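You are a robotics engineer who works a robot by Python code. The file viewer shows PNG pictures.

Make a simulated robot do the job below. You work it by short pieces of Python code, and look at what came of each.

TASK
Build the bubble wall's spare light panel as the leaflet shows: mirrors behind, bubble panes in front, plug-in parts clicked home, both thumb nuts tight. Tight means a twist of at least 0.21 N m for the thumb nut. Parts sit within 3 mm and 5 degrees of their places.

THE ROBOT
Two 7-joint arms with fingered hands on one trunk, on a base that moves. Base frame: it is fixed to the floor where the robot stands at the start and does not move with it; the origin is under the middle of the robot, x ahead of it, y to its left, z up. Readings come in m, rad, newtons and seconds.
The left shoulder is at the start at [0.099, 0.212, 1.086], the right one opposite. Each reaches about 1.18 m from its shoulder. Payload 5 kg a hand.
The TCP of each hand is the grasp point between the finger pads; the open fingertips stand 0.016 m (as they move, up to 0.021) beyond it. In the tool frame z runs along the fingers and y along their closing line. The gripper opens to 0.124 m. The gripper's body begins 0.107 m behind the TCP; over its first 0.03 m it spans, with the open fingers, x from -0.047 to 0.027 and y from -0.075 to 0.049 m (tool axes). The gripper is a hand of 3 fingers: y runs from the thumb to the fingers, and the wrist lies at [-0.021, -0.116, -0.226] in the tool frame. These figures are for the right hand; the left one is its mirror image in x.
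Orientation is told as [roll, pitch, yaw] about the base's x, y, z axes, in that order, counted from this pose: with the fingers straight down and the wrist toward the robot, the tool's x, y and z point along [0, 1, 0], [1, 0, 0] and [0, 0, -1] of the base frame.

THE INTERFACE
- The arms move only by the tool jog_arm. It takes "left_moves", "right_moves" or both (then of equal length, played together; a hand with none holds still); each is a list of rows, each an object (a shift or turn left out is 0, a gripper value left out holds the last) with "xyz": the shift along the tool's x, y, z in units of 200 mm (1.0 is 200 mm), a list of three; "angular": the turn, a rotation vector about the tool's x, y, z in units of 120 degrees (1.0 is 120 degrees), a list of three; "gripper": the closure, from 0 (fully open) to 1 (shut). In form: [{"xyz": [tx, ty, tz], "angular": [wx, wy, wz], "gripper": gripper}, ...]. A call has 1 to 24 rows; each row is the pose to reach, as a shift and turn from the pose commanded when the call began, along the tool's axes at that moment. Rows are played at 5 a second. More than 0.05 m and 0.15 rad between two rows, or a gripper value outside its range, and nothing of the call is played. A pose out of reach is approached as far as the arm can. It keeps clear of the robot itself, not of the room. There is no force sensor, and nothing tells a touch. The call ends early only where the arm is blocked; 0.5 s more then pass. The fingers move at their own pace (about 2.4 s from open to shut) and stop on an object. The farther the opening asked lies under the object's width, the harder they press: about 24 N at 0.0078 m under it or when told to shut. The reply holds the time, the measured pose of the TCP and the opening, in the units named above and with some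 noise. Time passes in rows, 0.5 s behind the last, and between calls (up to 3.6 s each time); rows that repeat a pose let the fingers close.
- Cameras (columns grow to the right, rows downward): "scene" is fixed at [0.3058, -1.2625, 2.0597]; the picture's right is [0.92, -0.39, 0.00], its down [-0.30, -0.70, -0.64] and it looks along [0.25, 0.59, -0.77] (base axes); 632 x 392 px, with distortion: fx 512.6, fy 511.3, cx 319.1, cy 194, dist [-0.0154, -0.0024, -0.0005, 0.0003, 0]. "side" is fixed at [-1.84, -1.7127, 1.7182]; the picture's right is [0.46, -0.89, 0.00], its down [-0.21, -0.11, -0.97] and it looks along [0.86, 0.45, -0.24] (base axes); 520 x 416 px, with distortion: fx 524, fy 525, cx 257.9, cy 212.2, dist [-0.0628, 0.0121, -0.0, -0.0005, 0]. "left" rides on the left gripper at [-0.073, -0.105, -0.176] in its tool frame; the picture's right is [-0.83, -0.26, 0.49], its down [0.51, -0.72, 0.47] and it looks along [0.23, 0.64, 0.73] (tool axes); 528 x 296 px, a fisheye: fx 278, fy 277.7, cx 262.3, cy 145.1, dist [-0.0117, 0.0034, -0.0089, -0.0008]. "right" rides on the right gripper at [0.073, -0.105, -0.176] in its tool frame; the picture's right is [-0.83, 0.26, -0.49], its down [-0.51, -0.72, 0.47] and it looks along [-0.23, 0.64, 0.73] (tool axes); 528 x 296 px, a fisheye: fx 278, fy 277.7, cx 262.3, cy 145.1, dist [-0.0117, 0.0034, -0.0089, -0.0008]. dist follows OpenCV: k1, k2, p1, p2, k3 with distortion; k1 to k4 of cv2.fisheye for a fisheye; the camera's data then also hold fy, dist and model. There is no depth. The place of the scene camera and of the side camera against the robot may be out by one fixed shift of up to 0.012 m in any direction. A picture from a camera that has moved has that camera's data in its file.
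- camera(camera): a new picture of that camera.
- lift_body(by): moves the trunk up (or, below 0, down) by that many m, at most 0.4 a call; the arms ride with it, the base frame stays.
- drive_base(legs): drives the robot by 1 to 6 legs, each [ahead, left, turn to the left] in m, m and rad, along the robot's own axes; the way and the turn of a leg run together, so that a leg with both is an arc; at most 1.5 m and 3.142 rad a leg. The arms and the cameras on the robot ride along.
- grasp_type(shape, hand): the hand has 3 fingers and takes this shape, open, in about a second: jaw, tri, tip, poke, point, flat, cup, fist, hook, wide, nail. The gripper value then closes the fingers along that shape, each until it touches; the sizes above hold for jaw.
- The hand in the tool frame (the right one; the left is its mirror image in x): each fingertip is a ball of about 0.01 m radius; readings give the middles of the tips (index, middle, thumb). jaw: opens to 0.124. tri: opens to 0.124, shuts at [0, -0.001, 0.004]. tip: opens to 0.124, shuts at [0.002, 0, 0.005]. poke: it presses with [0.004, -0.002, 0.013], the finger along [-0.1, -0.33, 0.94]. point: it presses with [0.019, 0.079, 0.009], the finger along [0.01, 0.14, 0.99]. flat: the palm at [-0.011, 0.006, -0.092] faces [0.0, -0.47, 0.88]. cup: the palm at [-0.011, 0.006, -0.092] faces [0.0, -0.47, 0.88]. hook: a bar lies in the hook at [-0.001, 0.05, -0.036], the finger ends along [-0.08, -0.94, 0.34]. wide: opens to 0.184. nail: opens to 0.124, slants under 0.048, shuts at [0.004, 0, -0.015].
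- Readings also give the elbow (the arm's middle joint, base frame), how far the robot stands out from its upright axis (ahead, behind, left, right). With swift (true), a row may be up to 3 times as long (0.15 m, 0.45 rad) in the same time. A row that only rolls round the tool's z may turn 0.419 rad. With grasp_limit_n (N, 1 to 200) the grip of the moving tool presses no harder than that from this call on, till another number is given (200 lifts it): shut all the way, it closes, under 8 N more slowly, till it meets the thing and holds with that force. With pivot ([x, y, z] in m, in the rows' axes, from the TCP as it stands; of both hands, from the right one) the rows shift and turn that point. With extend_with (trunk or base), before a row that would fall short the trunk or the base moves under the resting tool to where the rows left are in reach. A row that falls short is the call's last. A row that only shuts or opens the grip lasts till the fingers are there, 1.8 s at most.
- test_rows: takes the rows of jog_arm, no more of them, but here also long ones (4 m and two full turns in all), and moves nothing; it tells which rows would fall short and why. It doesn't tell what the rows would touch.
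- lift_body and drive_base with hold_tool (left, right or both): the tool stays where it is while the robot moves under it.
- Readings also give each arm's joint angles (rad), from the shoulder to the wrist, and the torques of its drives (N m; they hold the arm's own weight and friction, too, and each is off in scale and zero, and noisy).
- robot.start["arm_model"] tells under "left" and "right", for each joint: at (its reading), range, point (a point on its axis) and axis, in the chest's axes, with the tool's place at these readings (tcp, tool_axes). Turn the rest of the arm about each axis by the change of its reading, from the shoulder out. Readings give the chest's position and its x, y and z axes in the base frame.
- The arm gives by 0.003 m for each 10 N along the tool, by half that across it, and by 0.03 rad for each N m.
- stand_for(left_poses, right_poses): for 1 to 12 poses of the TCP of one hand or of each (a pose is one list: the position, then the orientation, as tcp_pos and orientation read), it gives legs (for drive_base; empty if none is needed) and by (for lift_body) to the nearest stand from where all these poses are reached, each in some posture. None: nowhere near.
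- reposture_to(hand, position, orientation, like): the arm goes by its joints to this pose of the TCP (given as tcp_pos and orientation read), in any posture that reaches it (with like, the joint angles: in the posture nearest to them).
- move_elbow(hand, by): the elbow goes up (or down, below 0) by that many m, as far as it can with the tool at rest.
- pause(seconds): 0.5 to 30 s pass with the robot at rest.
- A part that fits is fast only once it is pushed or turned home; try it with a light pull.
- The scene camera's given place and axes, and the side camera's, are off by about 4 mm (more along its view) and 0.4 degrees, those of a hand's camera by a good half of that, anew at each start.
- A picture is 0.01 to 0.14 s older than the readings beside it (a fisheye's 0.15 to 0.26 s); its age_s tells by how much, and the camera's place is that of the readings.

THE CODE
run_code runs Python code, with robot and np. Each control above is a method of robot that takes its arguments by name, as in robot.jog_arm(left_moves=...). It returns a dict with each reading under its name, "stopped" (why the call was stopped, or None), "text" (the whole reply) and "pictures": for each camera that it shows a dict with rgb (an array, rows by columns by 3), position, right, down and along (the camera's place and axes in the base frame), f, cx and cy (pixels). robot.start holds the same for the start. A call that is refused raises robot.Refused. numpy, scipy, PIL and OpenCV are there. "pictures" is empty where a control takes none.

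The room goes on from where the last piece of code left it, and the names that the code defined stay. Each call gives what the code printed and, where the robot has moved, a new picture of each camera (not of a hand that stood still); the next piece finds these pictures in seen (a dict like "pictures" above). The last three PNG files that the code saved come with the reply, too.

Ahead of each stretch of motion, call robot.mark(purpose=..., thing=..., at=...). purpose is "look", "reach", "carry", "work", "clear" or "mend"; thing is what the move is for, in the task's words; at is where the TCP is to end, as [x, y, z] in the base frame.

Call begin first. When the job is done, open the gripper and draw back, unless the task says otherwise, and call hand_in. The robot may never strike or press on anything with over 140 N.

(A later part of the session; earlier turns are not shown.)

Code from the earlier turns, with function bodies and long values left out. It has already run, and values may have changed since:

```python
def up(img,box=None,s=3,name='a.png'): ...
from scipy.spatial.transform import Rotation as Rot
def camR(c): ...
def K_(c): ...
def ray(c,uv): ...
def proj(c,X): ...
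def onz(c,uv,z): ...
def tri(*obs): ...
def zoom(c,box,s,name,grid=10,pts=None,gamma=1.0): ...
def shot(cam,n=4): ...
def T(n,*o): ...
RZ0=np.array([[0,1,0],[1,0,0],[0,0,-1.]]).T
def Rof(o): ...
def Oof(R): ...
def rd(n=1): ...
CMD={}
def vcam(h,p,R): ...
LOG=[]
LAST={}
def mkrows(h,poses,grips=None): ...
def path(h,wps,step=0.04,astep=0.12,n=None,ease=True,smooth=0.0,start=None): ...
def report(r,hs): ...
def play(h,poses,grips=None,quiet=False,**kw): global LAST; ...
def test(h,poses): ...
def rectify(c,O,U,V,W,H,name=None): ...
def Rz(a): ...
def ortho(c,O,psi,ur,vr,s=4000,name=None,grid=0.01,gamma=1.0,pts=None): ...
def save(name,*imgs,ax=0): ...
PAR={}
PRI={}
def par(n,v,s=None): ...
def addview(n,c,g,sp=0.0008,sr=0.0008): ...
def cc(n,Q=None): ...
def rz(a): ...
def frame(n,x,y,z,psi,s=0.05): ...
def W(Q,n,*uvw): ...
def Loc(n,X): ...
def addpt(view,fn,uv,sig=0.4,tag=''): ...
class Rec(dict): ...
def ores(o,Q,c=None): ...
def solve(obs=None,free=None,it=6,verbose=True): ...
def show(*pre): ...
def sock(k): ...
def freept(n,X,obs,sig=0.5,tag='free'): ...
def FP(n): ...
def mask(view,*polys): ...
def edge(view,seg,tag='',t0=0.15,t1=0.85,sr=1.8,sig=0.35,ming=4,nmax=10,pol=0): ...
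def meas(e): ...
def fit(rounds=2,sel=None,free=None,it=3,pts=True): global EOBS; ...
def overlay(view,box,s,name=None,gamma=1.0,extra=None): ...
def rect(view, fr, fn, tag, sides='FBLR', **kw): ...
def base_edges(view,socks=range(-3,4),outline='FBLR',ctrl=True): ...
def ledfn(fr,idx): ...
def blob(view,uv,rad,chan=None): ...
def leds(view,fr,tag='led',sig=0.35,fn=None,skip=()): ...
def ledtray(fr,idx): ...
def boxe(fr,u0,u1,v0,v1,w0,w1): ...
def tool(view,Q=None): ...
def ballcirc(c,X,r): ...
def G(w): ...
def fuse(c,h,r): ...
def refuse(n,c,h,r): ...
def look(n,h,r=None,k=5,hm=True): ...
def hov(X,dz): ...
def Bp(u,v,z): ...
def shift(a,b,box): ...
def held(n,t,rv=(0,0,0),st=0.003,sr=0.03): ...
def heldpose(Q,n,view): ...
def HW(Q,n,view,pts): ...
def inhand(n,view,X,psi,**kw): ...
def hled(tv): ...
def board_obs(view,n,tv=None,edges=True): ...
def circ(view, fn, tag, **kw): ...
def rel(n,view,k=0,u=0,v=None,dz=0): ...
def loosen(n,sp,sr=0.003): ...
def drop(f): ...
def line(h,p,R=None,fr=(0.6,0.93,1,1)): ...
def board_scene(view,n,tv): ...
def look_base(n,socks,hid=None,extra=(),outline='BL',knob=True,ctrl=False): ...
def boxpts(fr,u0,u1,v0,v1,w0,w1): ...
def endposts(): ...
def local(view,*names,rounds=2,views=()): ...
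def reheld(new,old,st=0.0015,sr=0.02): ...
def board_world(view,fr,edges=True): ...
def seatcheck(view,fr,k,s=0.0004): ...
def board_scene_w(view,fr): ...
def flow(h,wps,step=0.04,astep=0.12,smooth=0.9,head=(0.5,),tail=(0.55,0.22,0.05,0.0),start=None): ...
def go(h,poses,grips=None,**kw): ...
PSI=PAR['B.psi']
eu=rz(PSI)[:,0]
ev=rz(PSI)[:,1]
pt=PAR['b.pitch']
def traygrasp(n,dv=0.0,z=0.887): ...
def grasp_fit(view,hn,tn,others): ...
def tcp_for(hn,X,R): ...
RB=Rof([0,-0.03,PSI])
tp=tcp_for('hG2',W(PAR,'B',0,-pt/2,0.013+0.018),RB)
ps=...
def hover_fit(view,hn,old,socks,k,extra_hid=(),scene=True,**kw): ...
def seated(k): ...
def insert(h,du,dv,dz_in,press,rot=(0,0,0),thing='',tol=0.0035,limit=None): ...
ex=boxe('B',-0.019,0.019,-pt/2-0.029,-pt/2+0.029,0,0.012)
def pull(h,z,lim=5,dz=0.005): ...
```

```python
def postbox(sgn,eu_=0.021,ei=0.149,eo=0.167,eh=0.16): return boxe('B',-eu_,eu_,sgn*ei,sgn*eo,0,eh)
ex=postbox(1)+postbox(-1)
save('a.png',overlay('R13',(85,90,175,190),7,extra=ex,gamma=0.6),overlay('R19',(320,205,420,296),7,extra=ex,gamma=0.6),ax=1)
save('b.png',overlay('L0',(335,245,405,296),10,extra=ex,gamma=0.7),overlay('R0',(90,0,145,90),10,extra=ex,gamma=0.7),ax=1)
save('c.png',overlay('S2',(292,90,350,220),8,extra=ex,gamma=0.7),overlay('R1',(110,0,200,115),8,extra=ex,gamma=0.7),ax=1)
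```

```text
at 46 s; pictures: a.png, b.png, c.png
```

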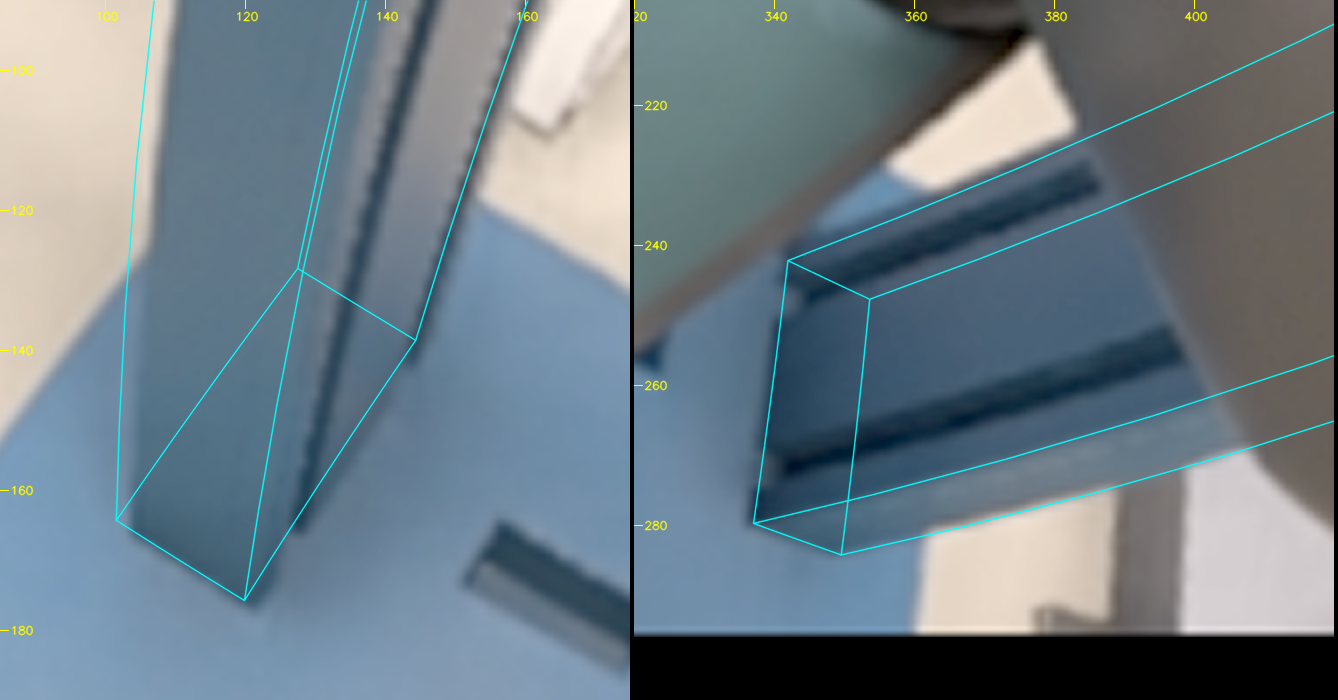

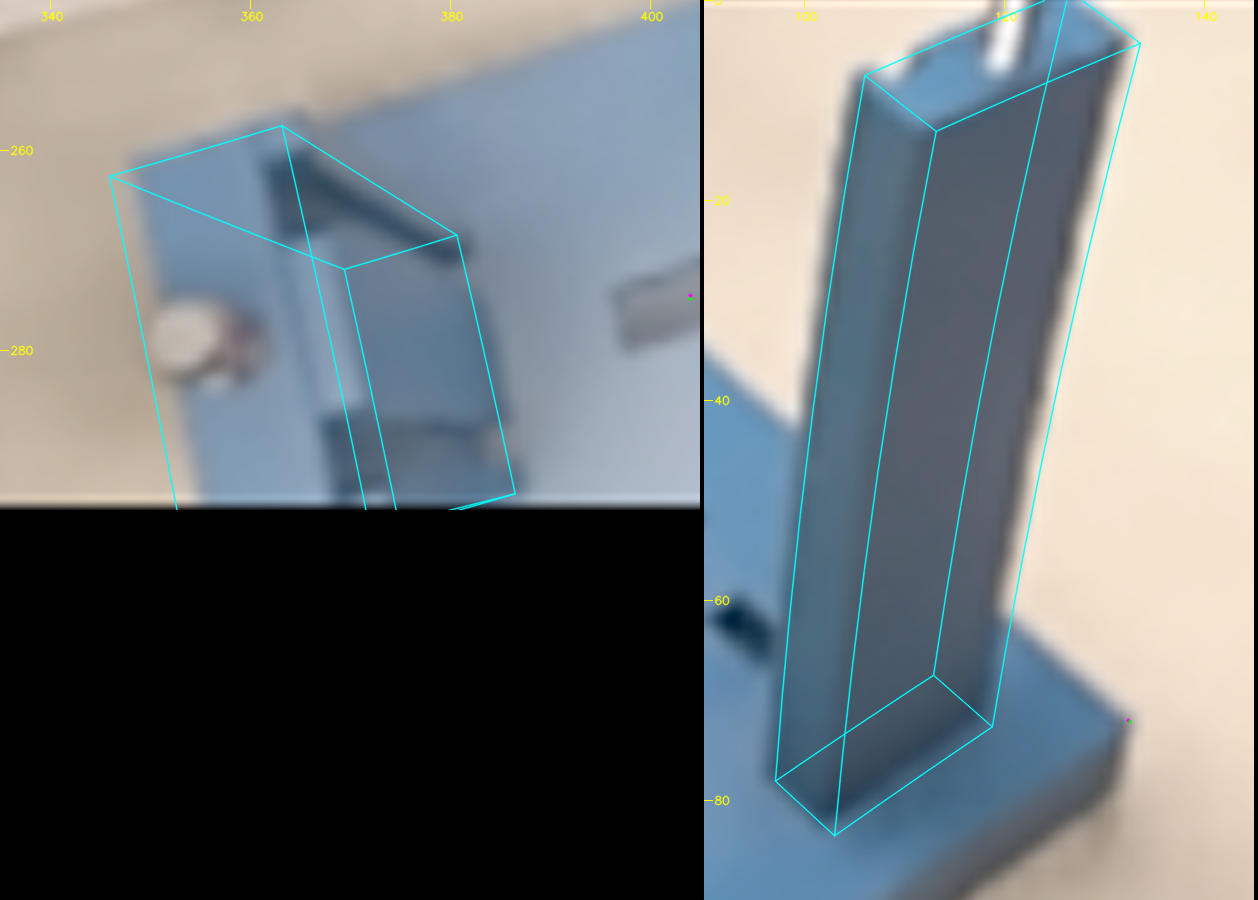

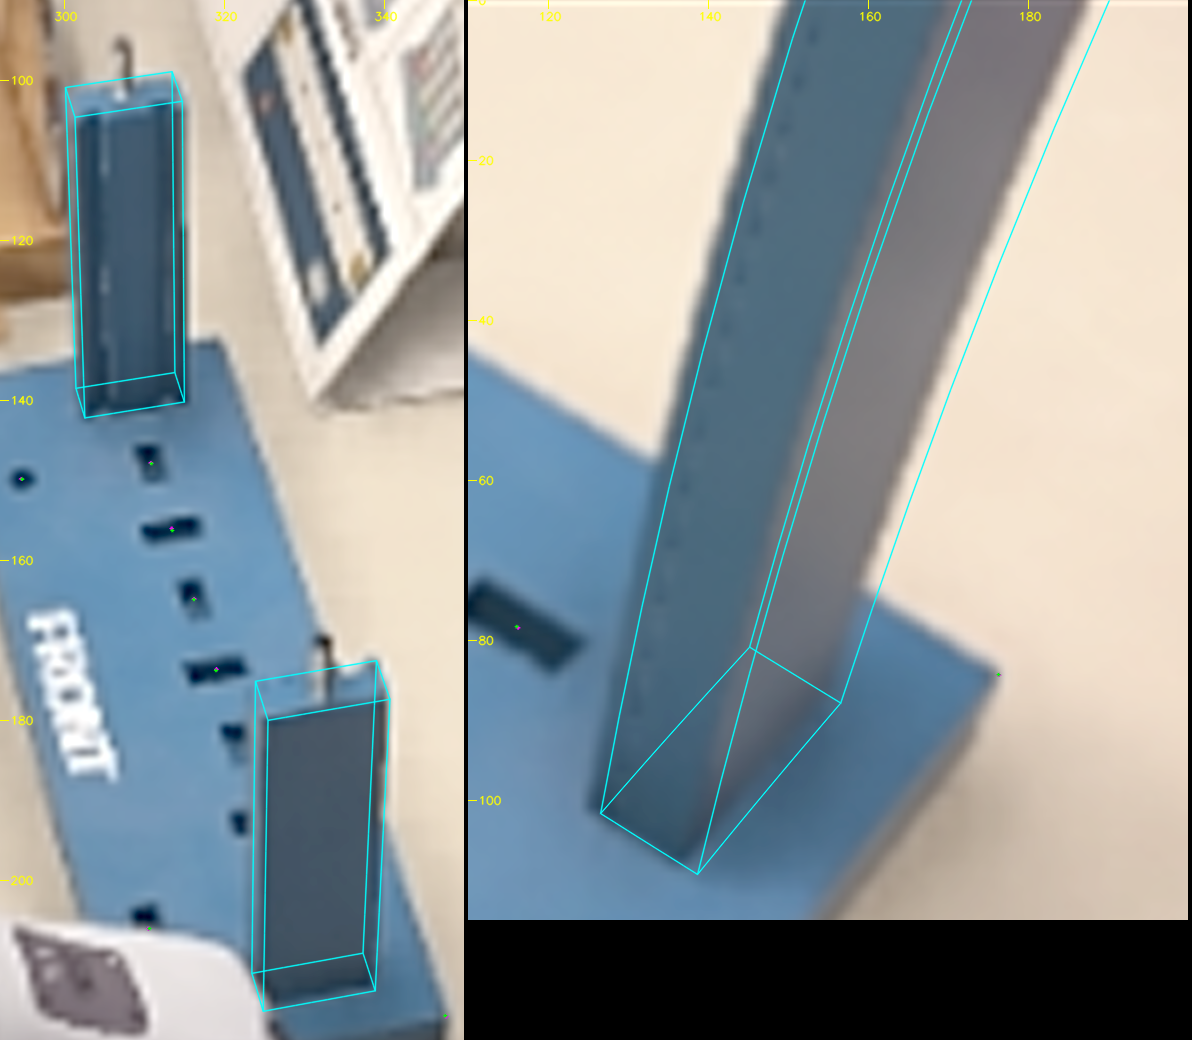

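```python
PAR['b.ei']=0.1475;PAR['b.eo']=0.1645
def lean(roll,pitch=-0.03,yaw=0.0): return rz(PSI)@Rot.from_euler('xyz',[roll,pitch,0]).as_matrix()@rz(yaw)@RZ0
RR=lean(0.03)
print('hand up axis in B',rz(PSI).T@(-RR[:,2]))
tp=traygrasp('Rd',-0.006,0.885)+0.0005*eu*-1
p0,Rc=CMD['right']
ps=flow('right',[(hov(p0,0.02),Rc,0.6),(Bp(-0.06,-0.05,0.945),RB),(Bp(-0.118,-0.10,0.95),RB),(Bp(-0.118,-0.23,0.95),RR),(hov(tp,0.058)+0.035*ev,RR),(hov(tp,0.035),RR),(tp,RR,0.35)],step=0.046,tail=(0.5,0.15,0))
robot.mark(purpose='reach',thing='red light board',at=list(map(float,tp)))
r=go('right',ps+[ps[-1]],[G(0.046)]*len(ps)+[1],grasp_limit_n=200)
grasp_fit('R20','hR','Rd',['Pp'])
overlay('R20',(60,80,400,296),4,'a.png');
```

```text
hand up axis in B [-0.03   -0.03    0.9991]
right t 50.5 stop None pos [ 0.5528 -0.7152  0.8846] err mm [-1.1  2.  -0.4] rot err [-0.005  0.001  0.001] open 0.0347
   q [0.325, 1.056, 0.853, 1.864, 1.159, -1.473, 0.058] tq [10.73, 24.52, 13.03, 9.96, 0.22, 1.71, -0.22]
[10]
{'R20': (24, 0.1)}
6
{'R20': (73, 0.1)}
{'R20': (73, 0.1)}
hR.t0=4.5(0.1)  hR.w0=-4.3(8.9)  hR.t1=-1.1(0.3)  hR.w1=9.2(9.4)  hR.t2=4.2(0.4)  hR.w2=-3.4(5.3)
R20.p0=0.9(0.3)  R20.r0=-0.0(0.8)  R20.p1=0.0(0.2)  R20.r1=-0.5(0.8)  R20.p2=0.8(0.4)  R20.r2=-0.0(0.8)
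at 50 s; pictures: scene, right, side, a.png
```

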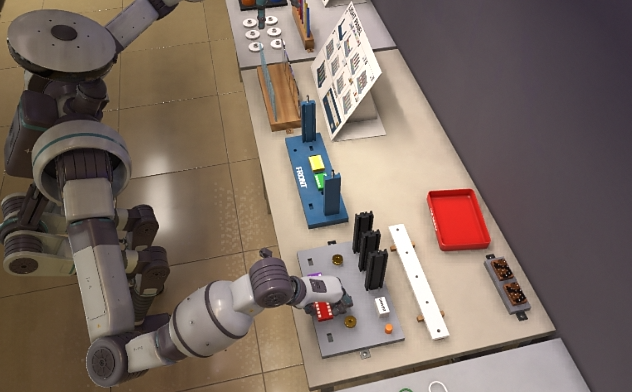

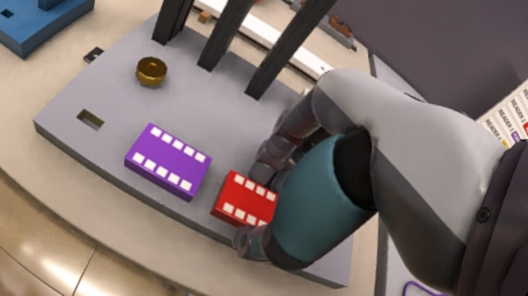

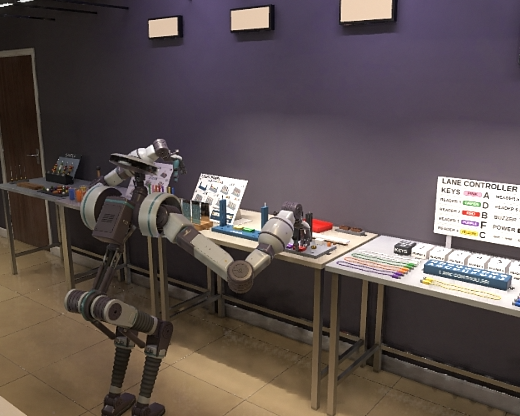

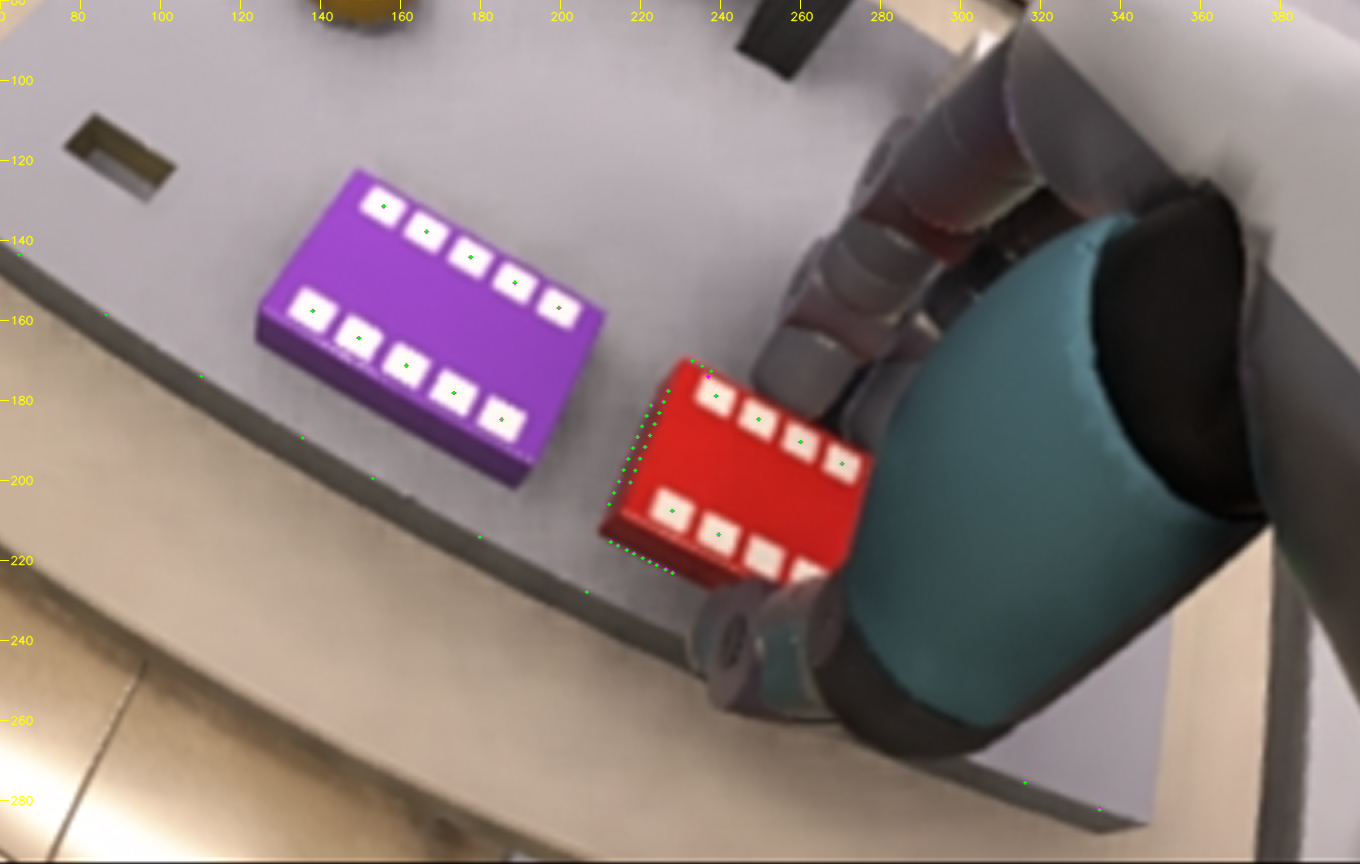

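```python
tp=tcp_for('hR',W(PAR,'B',0,1.5*pt-0.003,0.013+0.018),RR)
robot.mark(purpose='carry',thing='red light board',at=list(map(float,hov(tp,-0.018))))
p0,Rc=CMD['right']
ps=flow('right',[(hov(p0,0.03),RR,0.3),(Bp(-0.105,-0.40,0.945),RR),(Bp(-0.12,-0.25,0.95),RR),(Bp(-0.118,-0.08,0.95),RR),(Bp(-0.06,0.04,0.945),RR),(hov(tp,0.016)-0.015*ev,RR,0.8),(tp,RR,0.4)],step=0.044,head=(0.4,))
print(len(ps))
r=go('right',ps)
reheld('hR1','hR');PRI['hR1.t1']=(PAR['hR.t1'],0.001)
q,o=hover_fit('R21','hR2','hR1',[2,0,-2,-3],3,[seated(1),seated(-1)],outline='BLF')
overlay('R21',(60,60,480,296),3.3,'a.png',extra=postbox(1,0.021,0.1475,0.1645));
```

```text
22
right t 55.1 stop None pos [ 0.7501 -0.1738  0.9079] err mm [ 1.2 -0.3 -0.6] rot err [ 0.002  0.002 -0.001] open 0.0335
   q [-0.239, 2.393, 0.803, 2.084, 1.154, -1.009, 1.628] tq [35.71, 4.58, 13.22, -6.29, -1.68, 0.47, -0.09]
5
{'R21': (78, 0.13)}
{'R21': (81, 0.11)}
hR2.t0=4.3(0.2)  hR2.w0=-0.8(11.7)  hR2.t1=0.3(0.3)  hR2.w1=9.1(10.5)  hR2.t2=2.9(0.5)  hR2.w2=-13.3(5.4)
R21.p0=-1.3(0.2)  R21.r0=-0.4(0.7)  R21.p1=-0.1(0.2)  R21.r1=0.4(0.8)  R21.p2=0.4(0.3)  R21.r2=0.1(0.7)
part rel. target mm [ 1.3 -3.9 18.5] tilt/yaw [ 0.005  0.012 -0.014]
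tool-cmd [-0.0001 -0.0007 -0.0007]
at 55 s; pictures: scene, right, side, a.png
```

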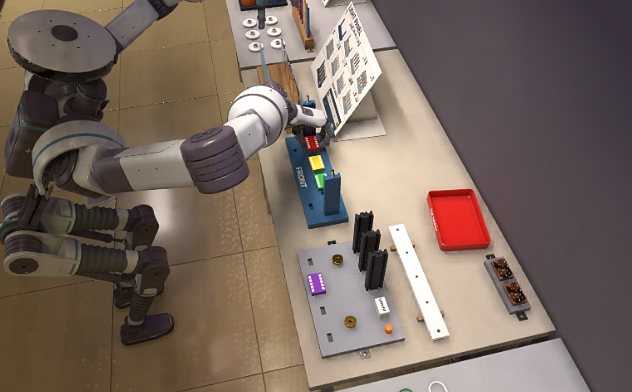

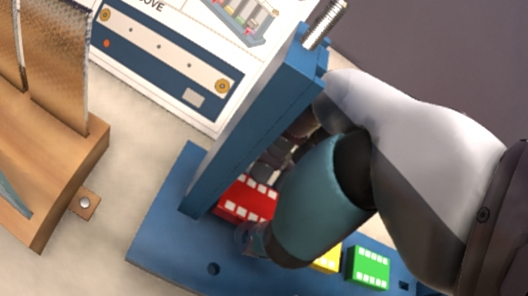

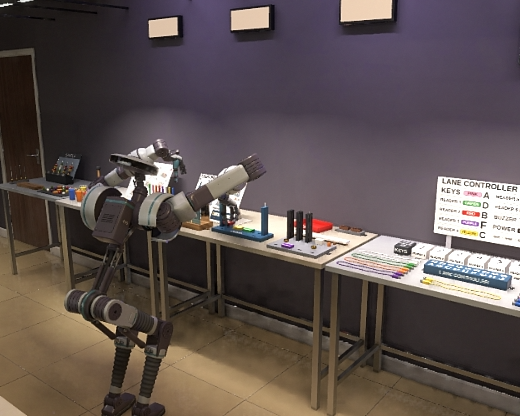

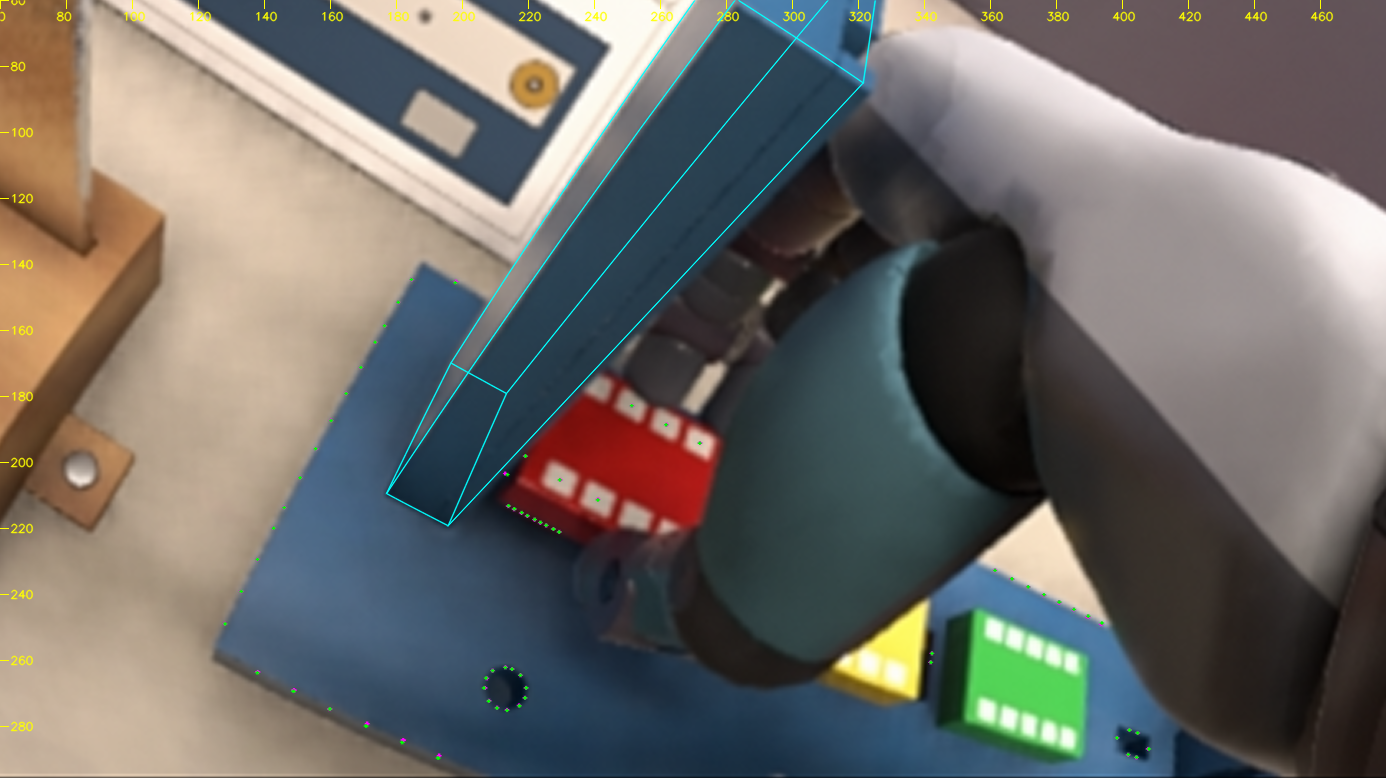

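```python
print(LAST['right_fingertips'],LOG[-2]['r']['right_fingertips'])
S21=shot('scene',12);addview('S21',S21,'scene')
print(leds('S21','hR2',fn=hled('R21'),sig=0.3))
for k in range(3): PRI[f'hR2.t{k}']=(PRI[f'hR2.t{k}'][0],0.002)
local('R21','hR2',views=('S21',));show('hR2')
q,o=rel('hR2','R21',3,dz=-0.013)
# seated boards as a check of both cameras
for nm,k in[('ys',1),('gs',-1)]:
    frame(nm,*W(PAR,'B',0,k*pt/2,0.0138),PSI,0.002)
print(leds('R21','gs'),leds('S21','gs',sig=0.3),leds('S21','ys',sig=0.3))
save('a.png',overlay('S21',(298,132,338,192),16),overlay('R21',(200,160,300,240),8),ax=1)
```

```text
[[0.0081, 0.026, 0.0041], [-0.0157, 0.0254, 0.0056], [0.0001, -0.0257, 0.0026]] [[0.0082, 0.0258, 0.0053], [-0.0165, 0.0263, 0.0048], [-0.0002, -0.0267, 0.003]]
10
{'R21': (81, 0.12), 'S21': (20, 0.15)}
hR2.t0=4.3(0.1)  hR2.w0=-4.2(10.7)  hR2.t1=0.4(0.2)  hR2.w1=11.4(9.9)  hR2.t2=2.9(0.4)  hR2.w2=-12.0(5.1)
part rel. target mm [ 1.4 -4.  18.6] tilt/yaw [ 0.002  0.014 -0.013]
0 7 7
at 55 s; pictures: a.png
```

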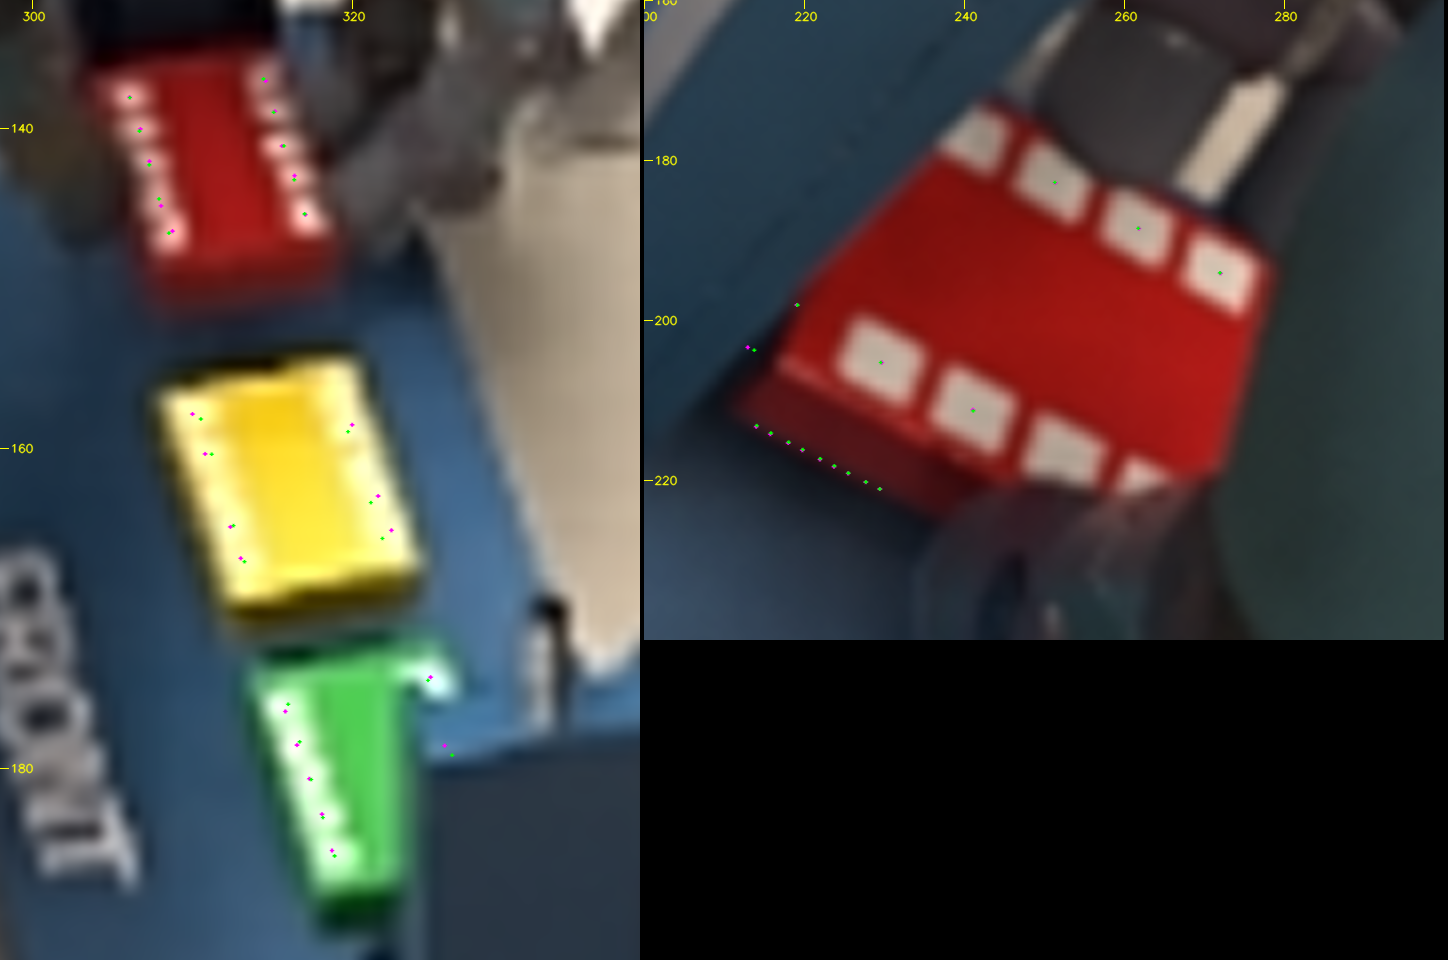

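```python
drop(lambda o:o.get('fr') in('ys','gs'))
ok=insert('right',-0.0015,0.0037,0.0145,0.018,(0,-0.004,0.012),'red light board')
look_base('R22',[0,-2,-3],endposts()+[seated(1),seated(-1)],outline='BLF');local('R22');print(tool('R22')[0],LAST['right_fingertips'])
seatcheck('R22','r22',3,0.0004)
ex=boxe('B',-0.019,0.019,1.5*pt-0.029,1.5*pt+0.029,0,0.012)
save('a.png',overlay('R22',(180,140,300,260),6,extra=ex))
```

```text
right t 56.4 stop None pos [ 0.7468 -0.1701  0.8937] err mm [-1.3 -0.6 -0.3] rot err [-0.001 -0.003  0.002] open 0.0335
   q [-0.262, 2.398, 0.796, 2.094, 1.107, -1.0, 1.658] tq [35.37, 5.05, 12.89, -5.7, -1.21, 0.48, -0.28]
right t 57.7 stop None pos [ 0.7477 -0.17    0.8903] err mm [-0.4 -0.5 14.3] rot err [0.01  0.004 0.002] open 0.0338
   q [-0.319, 2.368, 0.859, 2.082, 1.105, -1.031, 1.625] tq [16.96, 7.29, 3.46, 2.74, 1.52, 0.9, -0.55]
{'R22': (57, 0.16)}
[ 0.7476 -0.1698  0.8901] [[0.0079, 0.0264, 0.0039], [-0.0162, 0.027, 0.0034], [0.0002, -0.0252, 0.0033]]
{'R22': (76, 0.17)}
{'R22': (76, 0.17)}
r22 5 rel seat mm [ 0.1 -0.2  0.8] yaw 0.001
at 58 s; pictures: scene, right, side, a.png
```

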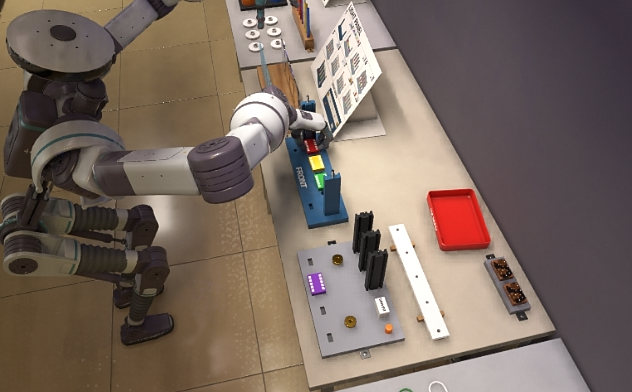

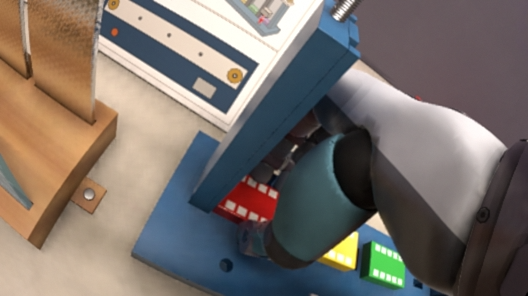

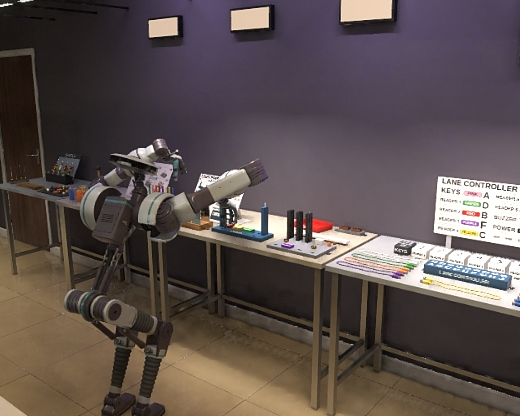

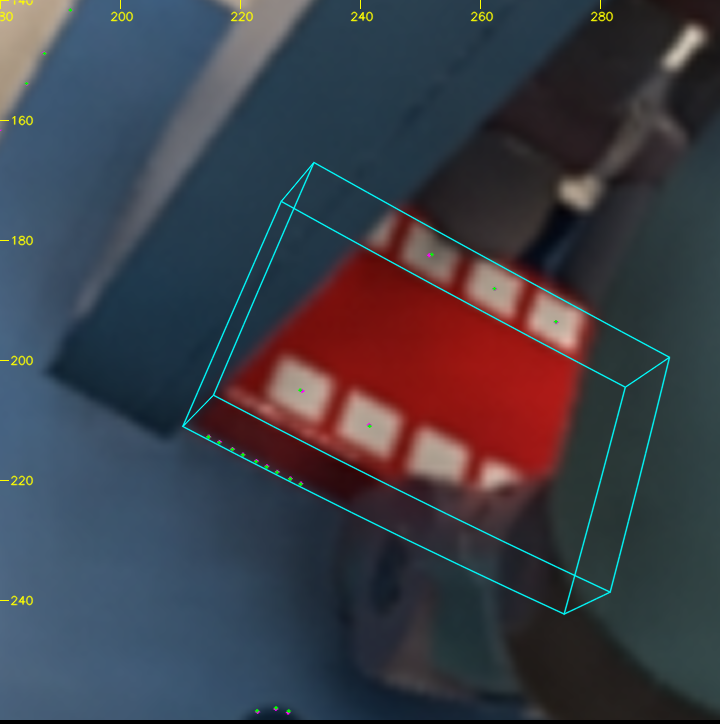

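```python
r=pull('right',0.890,4,0.006)
look_base('R23',[0,-2,-3],endposts()+[seated(1),seated(-1)],outline='BLF');local('R23');print(tool('R23')[0],LAST['right_fingertips'])
seatcheck('R23','r23',3,0.0004)
save('a.png',overlay('R23',(180,140,300,260),6,extra=ex))
```

```text
right t 59.2 stop None pos [ 0.7467 -0.1691  0.896 ] err mm [-1.4  0.4  0. ] rot err [0.001 0.001 0.003] open 0.0341
   q [-0.304, 2.368, 0.857, 2.093, 1.107, -1.042, 1.625] tq [35.81, 4.94, 14.04, -4.72, -1.18, 0.13, -0.2]
{'R23': (60, 0.16)}
[ 0.7474 -0.17    0.8955] [[0.0085, 0.0285, 0.0049], [-0.0162, 0.028, 0.0047], [0.0011, -0.0259, 0.0033]]
{'R23': (79, 0.17)}
{'R23': (79, 0.17)}
r23 5 rel seat mm [ 0.1 -0.1  0.9] yaw 0.003
at 59 s; pictures: scene, right, side, a.png
```

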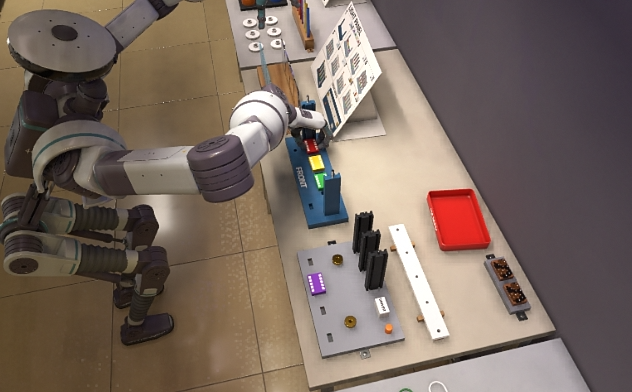

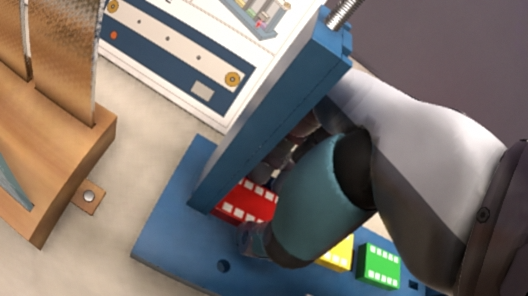

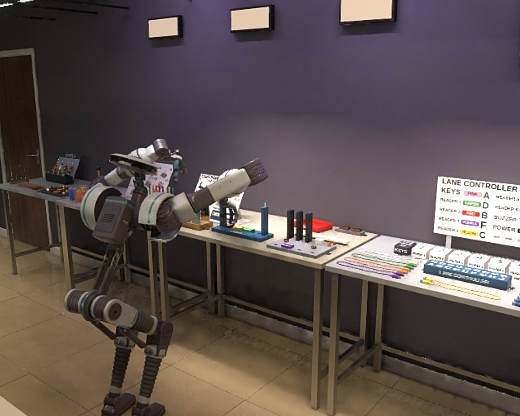

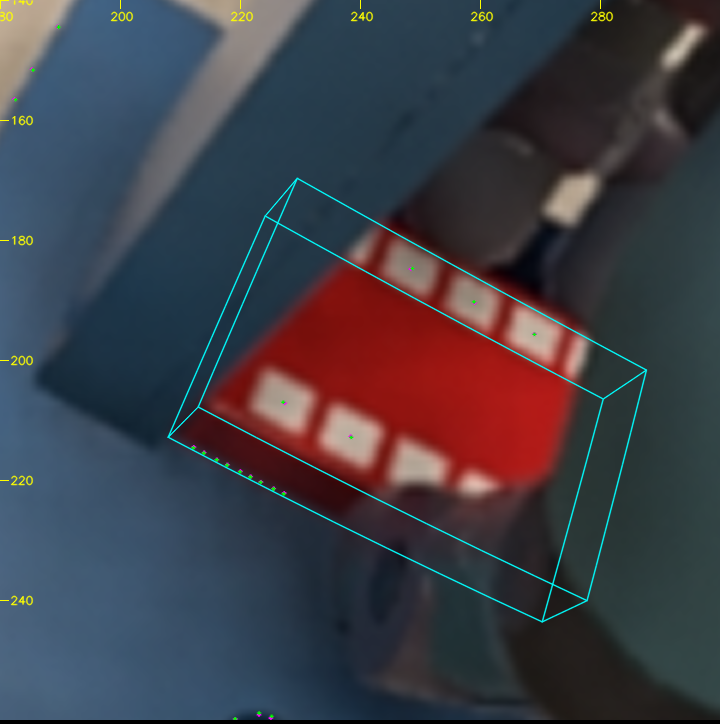

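```python
RP=lean(-0.085)
tp=traygrasp('Pp',0.012,0.8862)-0.0005*eu
p0,Rc=CMD['right']
ps=[(p0,Rc)]+flow('right',[(hov(p0,0.02)-0.003*ev,Rc,0.5),(Bp(-0.04,0.04,0.945),RB),(Bp(-0.118,-0.07,0.95),RB),(Bp(-0.118,-0.23,0.95),RP),(hov(tp,0.058)+0.03*ev,RP),(hov(tp,0.035),RP),(tp,RP,0.35)],step=0.046,tail=(0.5,0.15,0))
robot.mark(purpose='reach',thing='purple light board',at=list(map(float,tp)))
r=go('right',ps+[ps[-1]],[G(0.046)]*len(ps)+[1],grasp_limit_n=200)
grasp_fit('R24','hP','Pp',[])
overlay('R24',(60,80,400,296),4,'a.png');
```

```text
right t 65.4 stop None pos [ 0.5688 -0.6244  0.8869] err mm [-1.5  1.1  0.7] rot err [0.001 0.002 0.002] open 0.032
   q [0.131, 1.183, 0.831, 2.08, 1.084, -1.384, 0.34] tq [11.01, 20.87, 14.43, 5.56, -0.73, 1.35, 0.03]
[]
{}
3
{'R24': (32, 0.25)}
{'R24': (32, 0.26)}
hP.t0=-11.4(0.2)  hP.w0=1.8(11.1)  hP.t1=-2.1(0.3)  hP.w1=15.7(10.7)  hP.t2=6.3(0.5)  hP.w2=5.4(8.5)
R24.p0=0.0(0.6)  R24.r0=0.0(0.8)  R24.p1=-0.0(0.6)  R24.r1=0.0(0.8)  R24.p2=0.0(0.6)  R24.r2=-0.0(0.8)
at 65 s; pictures: scene, right, side, a.png
```

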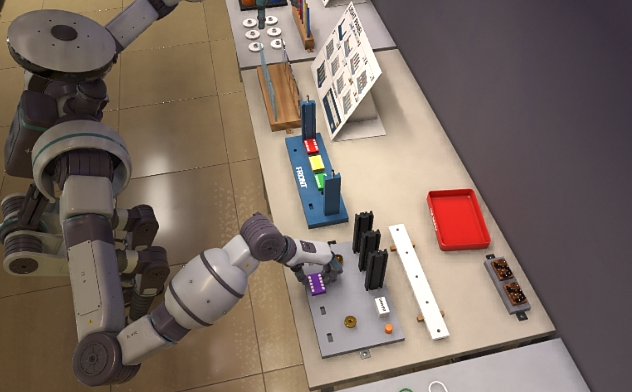

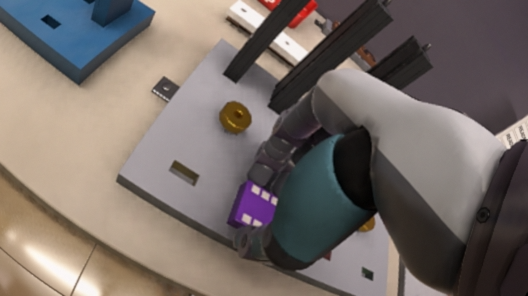

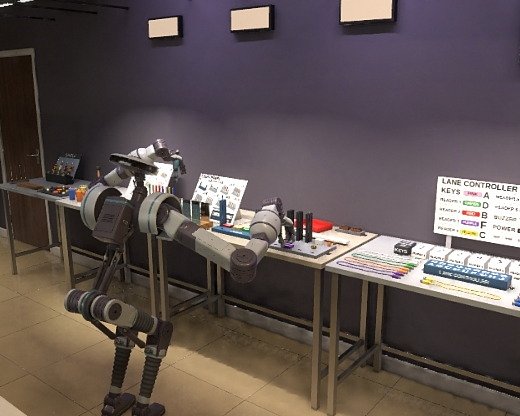

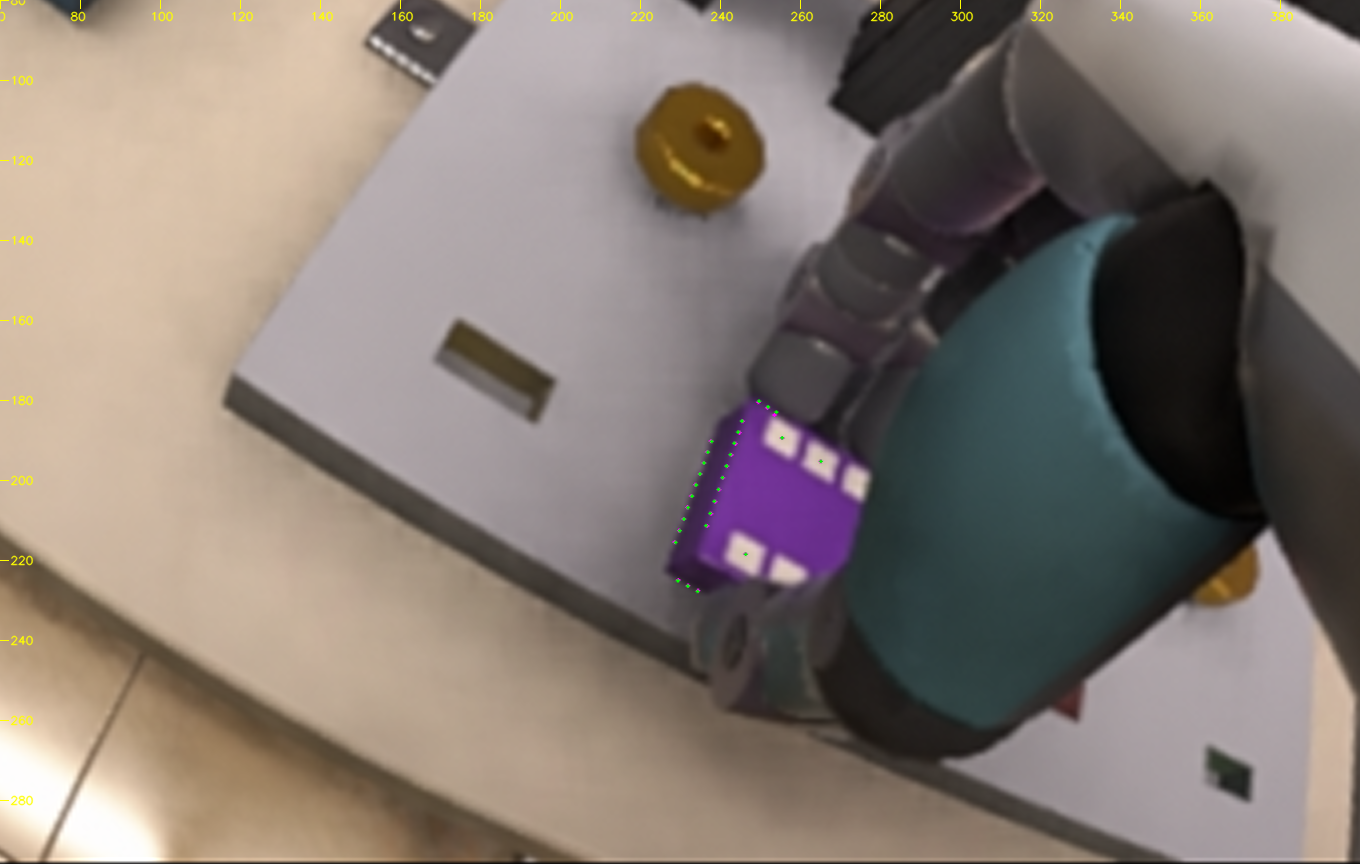

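```python
tp=tcp_for('hP',W(PAR,'B',0,-1.5*pt+0.004,0.013+0.019),RP)
robot.mark(purpose='carry',thing='purple light board',at=list(map(float,hov(tp,-0.018))))
p0,Rc=CMD['right']
ps=flow('right',[(hov(p0,0.03),RP,0.25),(Bp(-0.115,-0.30,0.945),RP),(Bp(-0.122,-0.20,0.95),RP),(Bp(-0.118,-0.085,0.95),RP),(Bp(-0.06,-0.072,0.945),RP,0.8),(hov(tp,0.018)+0.012*ev,RP,0.7),(tp,RP,0.35)],step=0.04,head=(0.4,))
print(len(ps));print(np.array([Loc('B',p) for p,_ in ps])[-10:])
r=go('right',ps);print(r['right_fingertips'])
reheld('hP1','hP');
look_base('R25',[2,0,-2],endposts()+[seated(1),seated(-1),seated(3)],outline='BF');reheld('hP2','hP1',0.0015,0.02)
for nm,k in[('ys',1),('gs',-1),('rs',3)]:
    frame(nm,*W(PAR,'B',0,k*pt/2,0.0138),PSI,0.0003);PRI[nm+'.z']=(PAR[nm+'.z'],0.002)
print([leds('R25',n) for n in('ys','gs','rs')],board_obs('R25','hP2'))
local('R25','hP2','ys','gs','rs');board_obs('R25','hP2',edges=False);local('R25','hP2','ys','gs','rs',rounds=1);show('hP2','R25')
for nm,k in[('rs',3),('ys',1),('gs',-1)]: print(nm,(Loc('B',W(PAR,nm,0,0,0))-[0,k*pt/2,0.013])*1e3)
q,o=rel('hP2','R25',-3,dz=-0.013);print(tool('R25')[0]-CMD['right'][0])
overlay('R25',(0,20,420,296),3.3,'a.png',extra=postbox(-1,0.021,0.1475,0.1645));
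```

```text
20
[[-0.1103 -0.093   0.0758]
 [-0.0868 -0.0781  0.0738]
 [-0.0576 -0.0757  0.0698]
 [-0.0307 -0.08    0.0639]
 [-0.0084 -0.0872  0.0564]
 [ 0.0017 -0.0947  0.0467]
 [ 0.0019 -0.0989  0.0404]
 [ 0.0019 -0.1006  0.0379]
 [ 0.0019 -0.101   0.0373]
 [ 0.0019 -0.101   0.0373]]
right t 69.5 stop None pos [ 0.7119 -0.3787  0.9108] err mm [-0.7  1.8 -0. ] rot err [-0.     0.     0.001] open 0.03
   q [-0.103, 1.979, 0.684, 2.114, 1.112, -1.08, 1.183] tq [26.25, 12.37, 14.2, -3.73, -1.65, 0.51, -0.22]
[[0.0087, 0.0245, 0.0044], [-0.016, 0.0253, 0.0052], [-0.0007, -0.0274, 0.0031]]
[0, 0, 0] 3
{'R25': (85, 0.18)}
{'R25': (85, 0.17)}
hP2.t0=-11.7(0.3)  hP2.w0=5.2(13.3)  hP2.t1=-1.2(0.6)  hP2.w1=22.7(13.3)  hP2.t2=6.9(1.0)  hP2.w2=-6.3(8.6)
R25.p0=0.2(0.2)  R25.r0=-0.1(0.7)  R25.p1=-0.4(0.2)  R25.r1=-0.1(0.8)  R25.p2=0.1(0.3)  R25.r2=-0.1(0.7)
rs [0.  0.  0.8]
ys [0.  0.  0.8]
gs [-0.  -0.   0.8]
part rel. target mm [-0.1  4.1 18.6] tilt/yaw [ 0.005  0.02  -0.007]
[-0.0007  0.0004  0.0002]
at 70 s; pictures: scene, right, side, a.png
```

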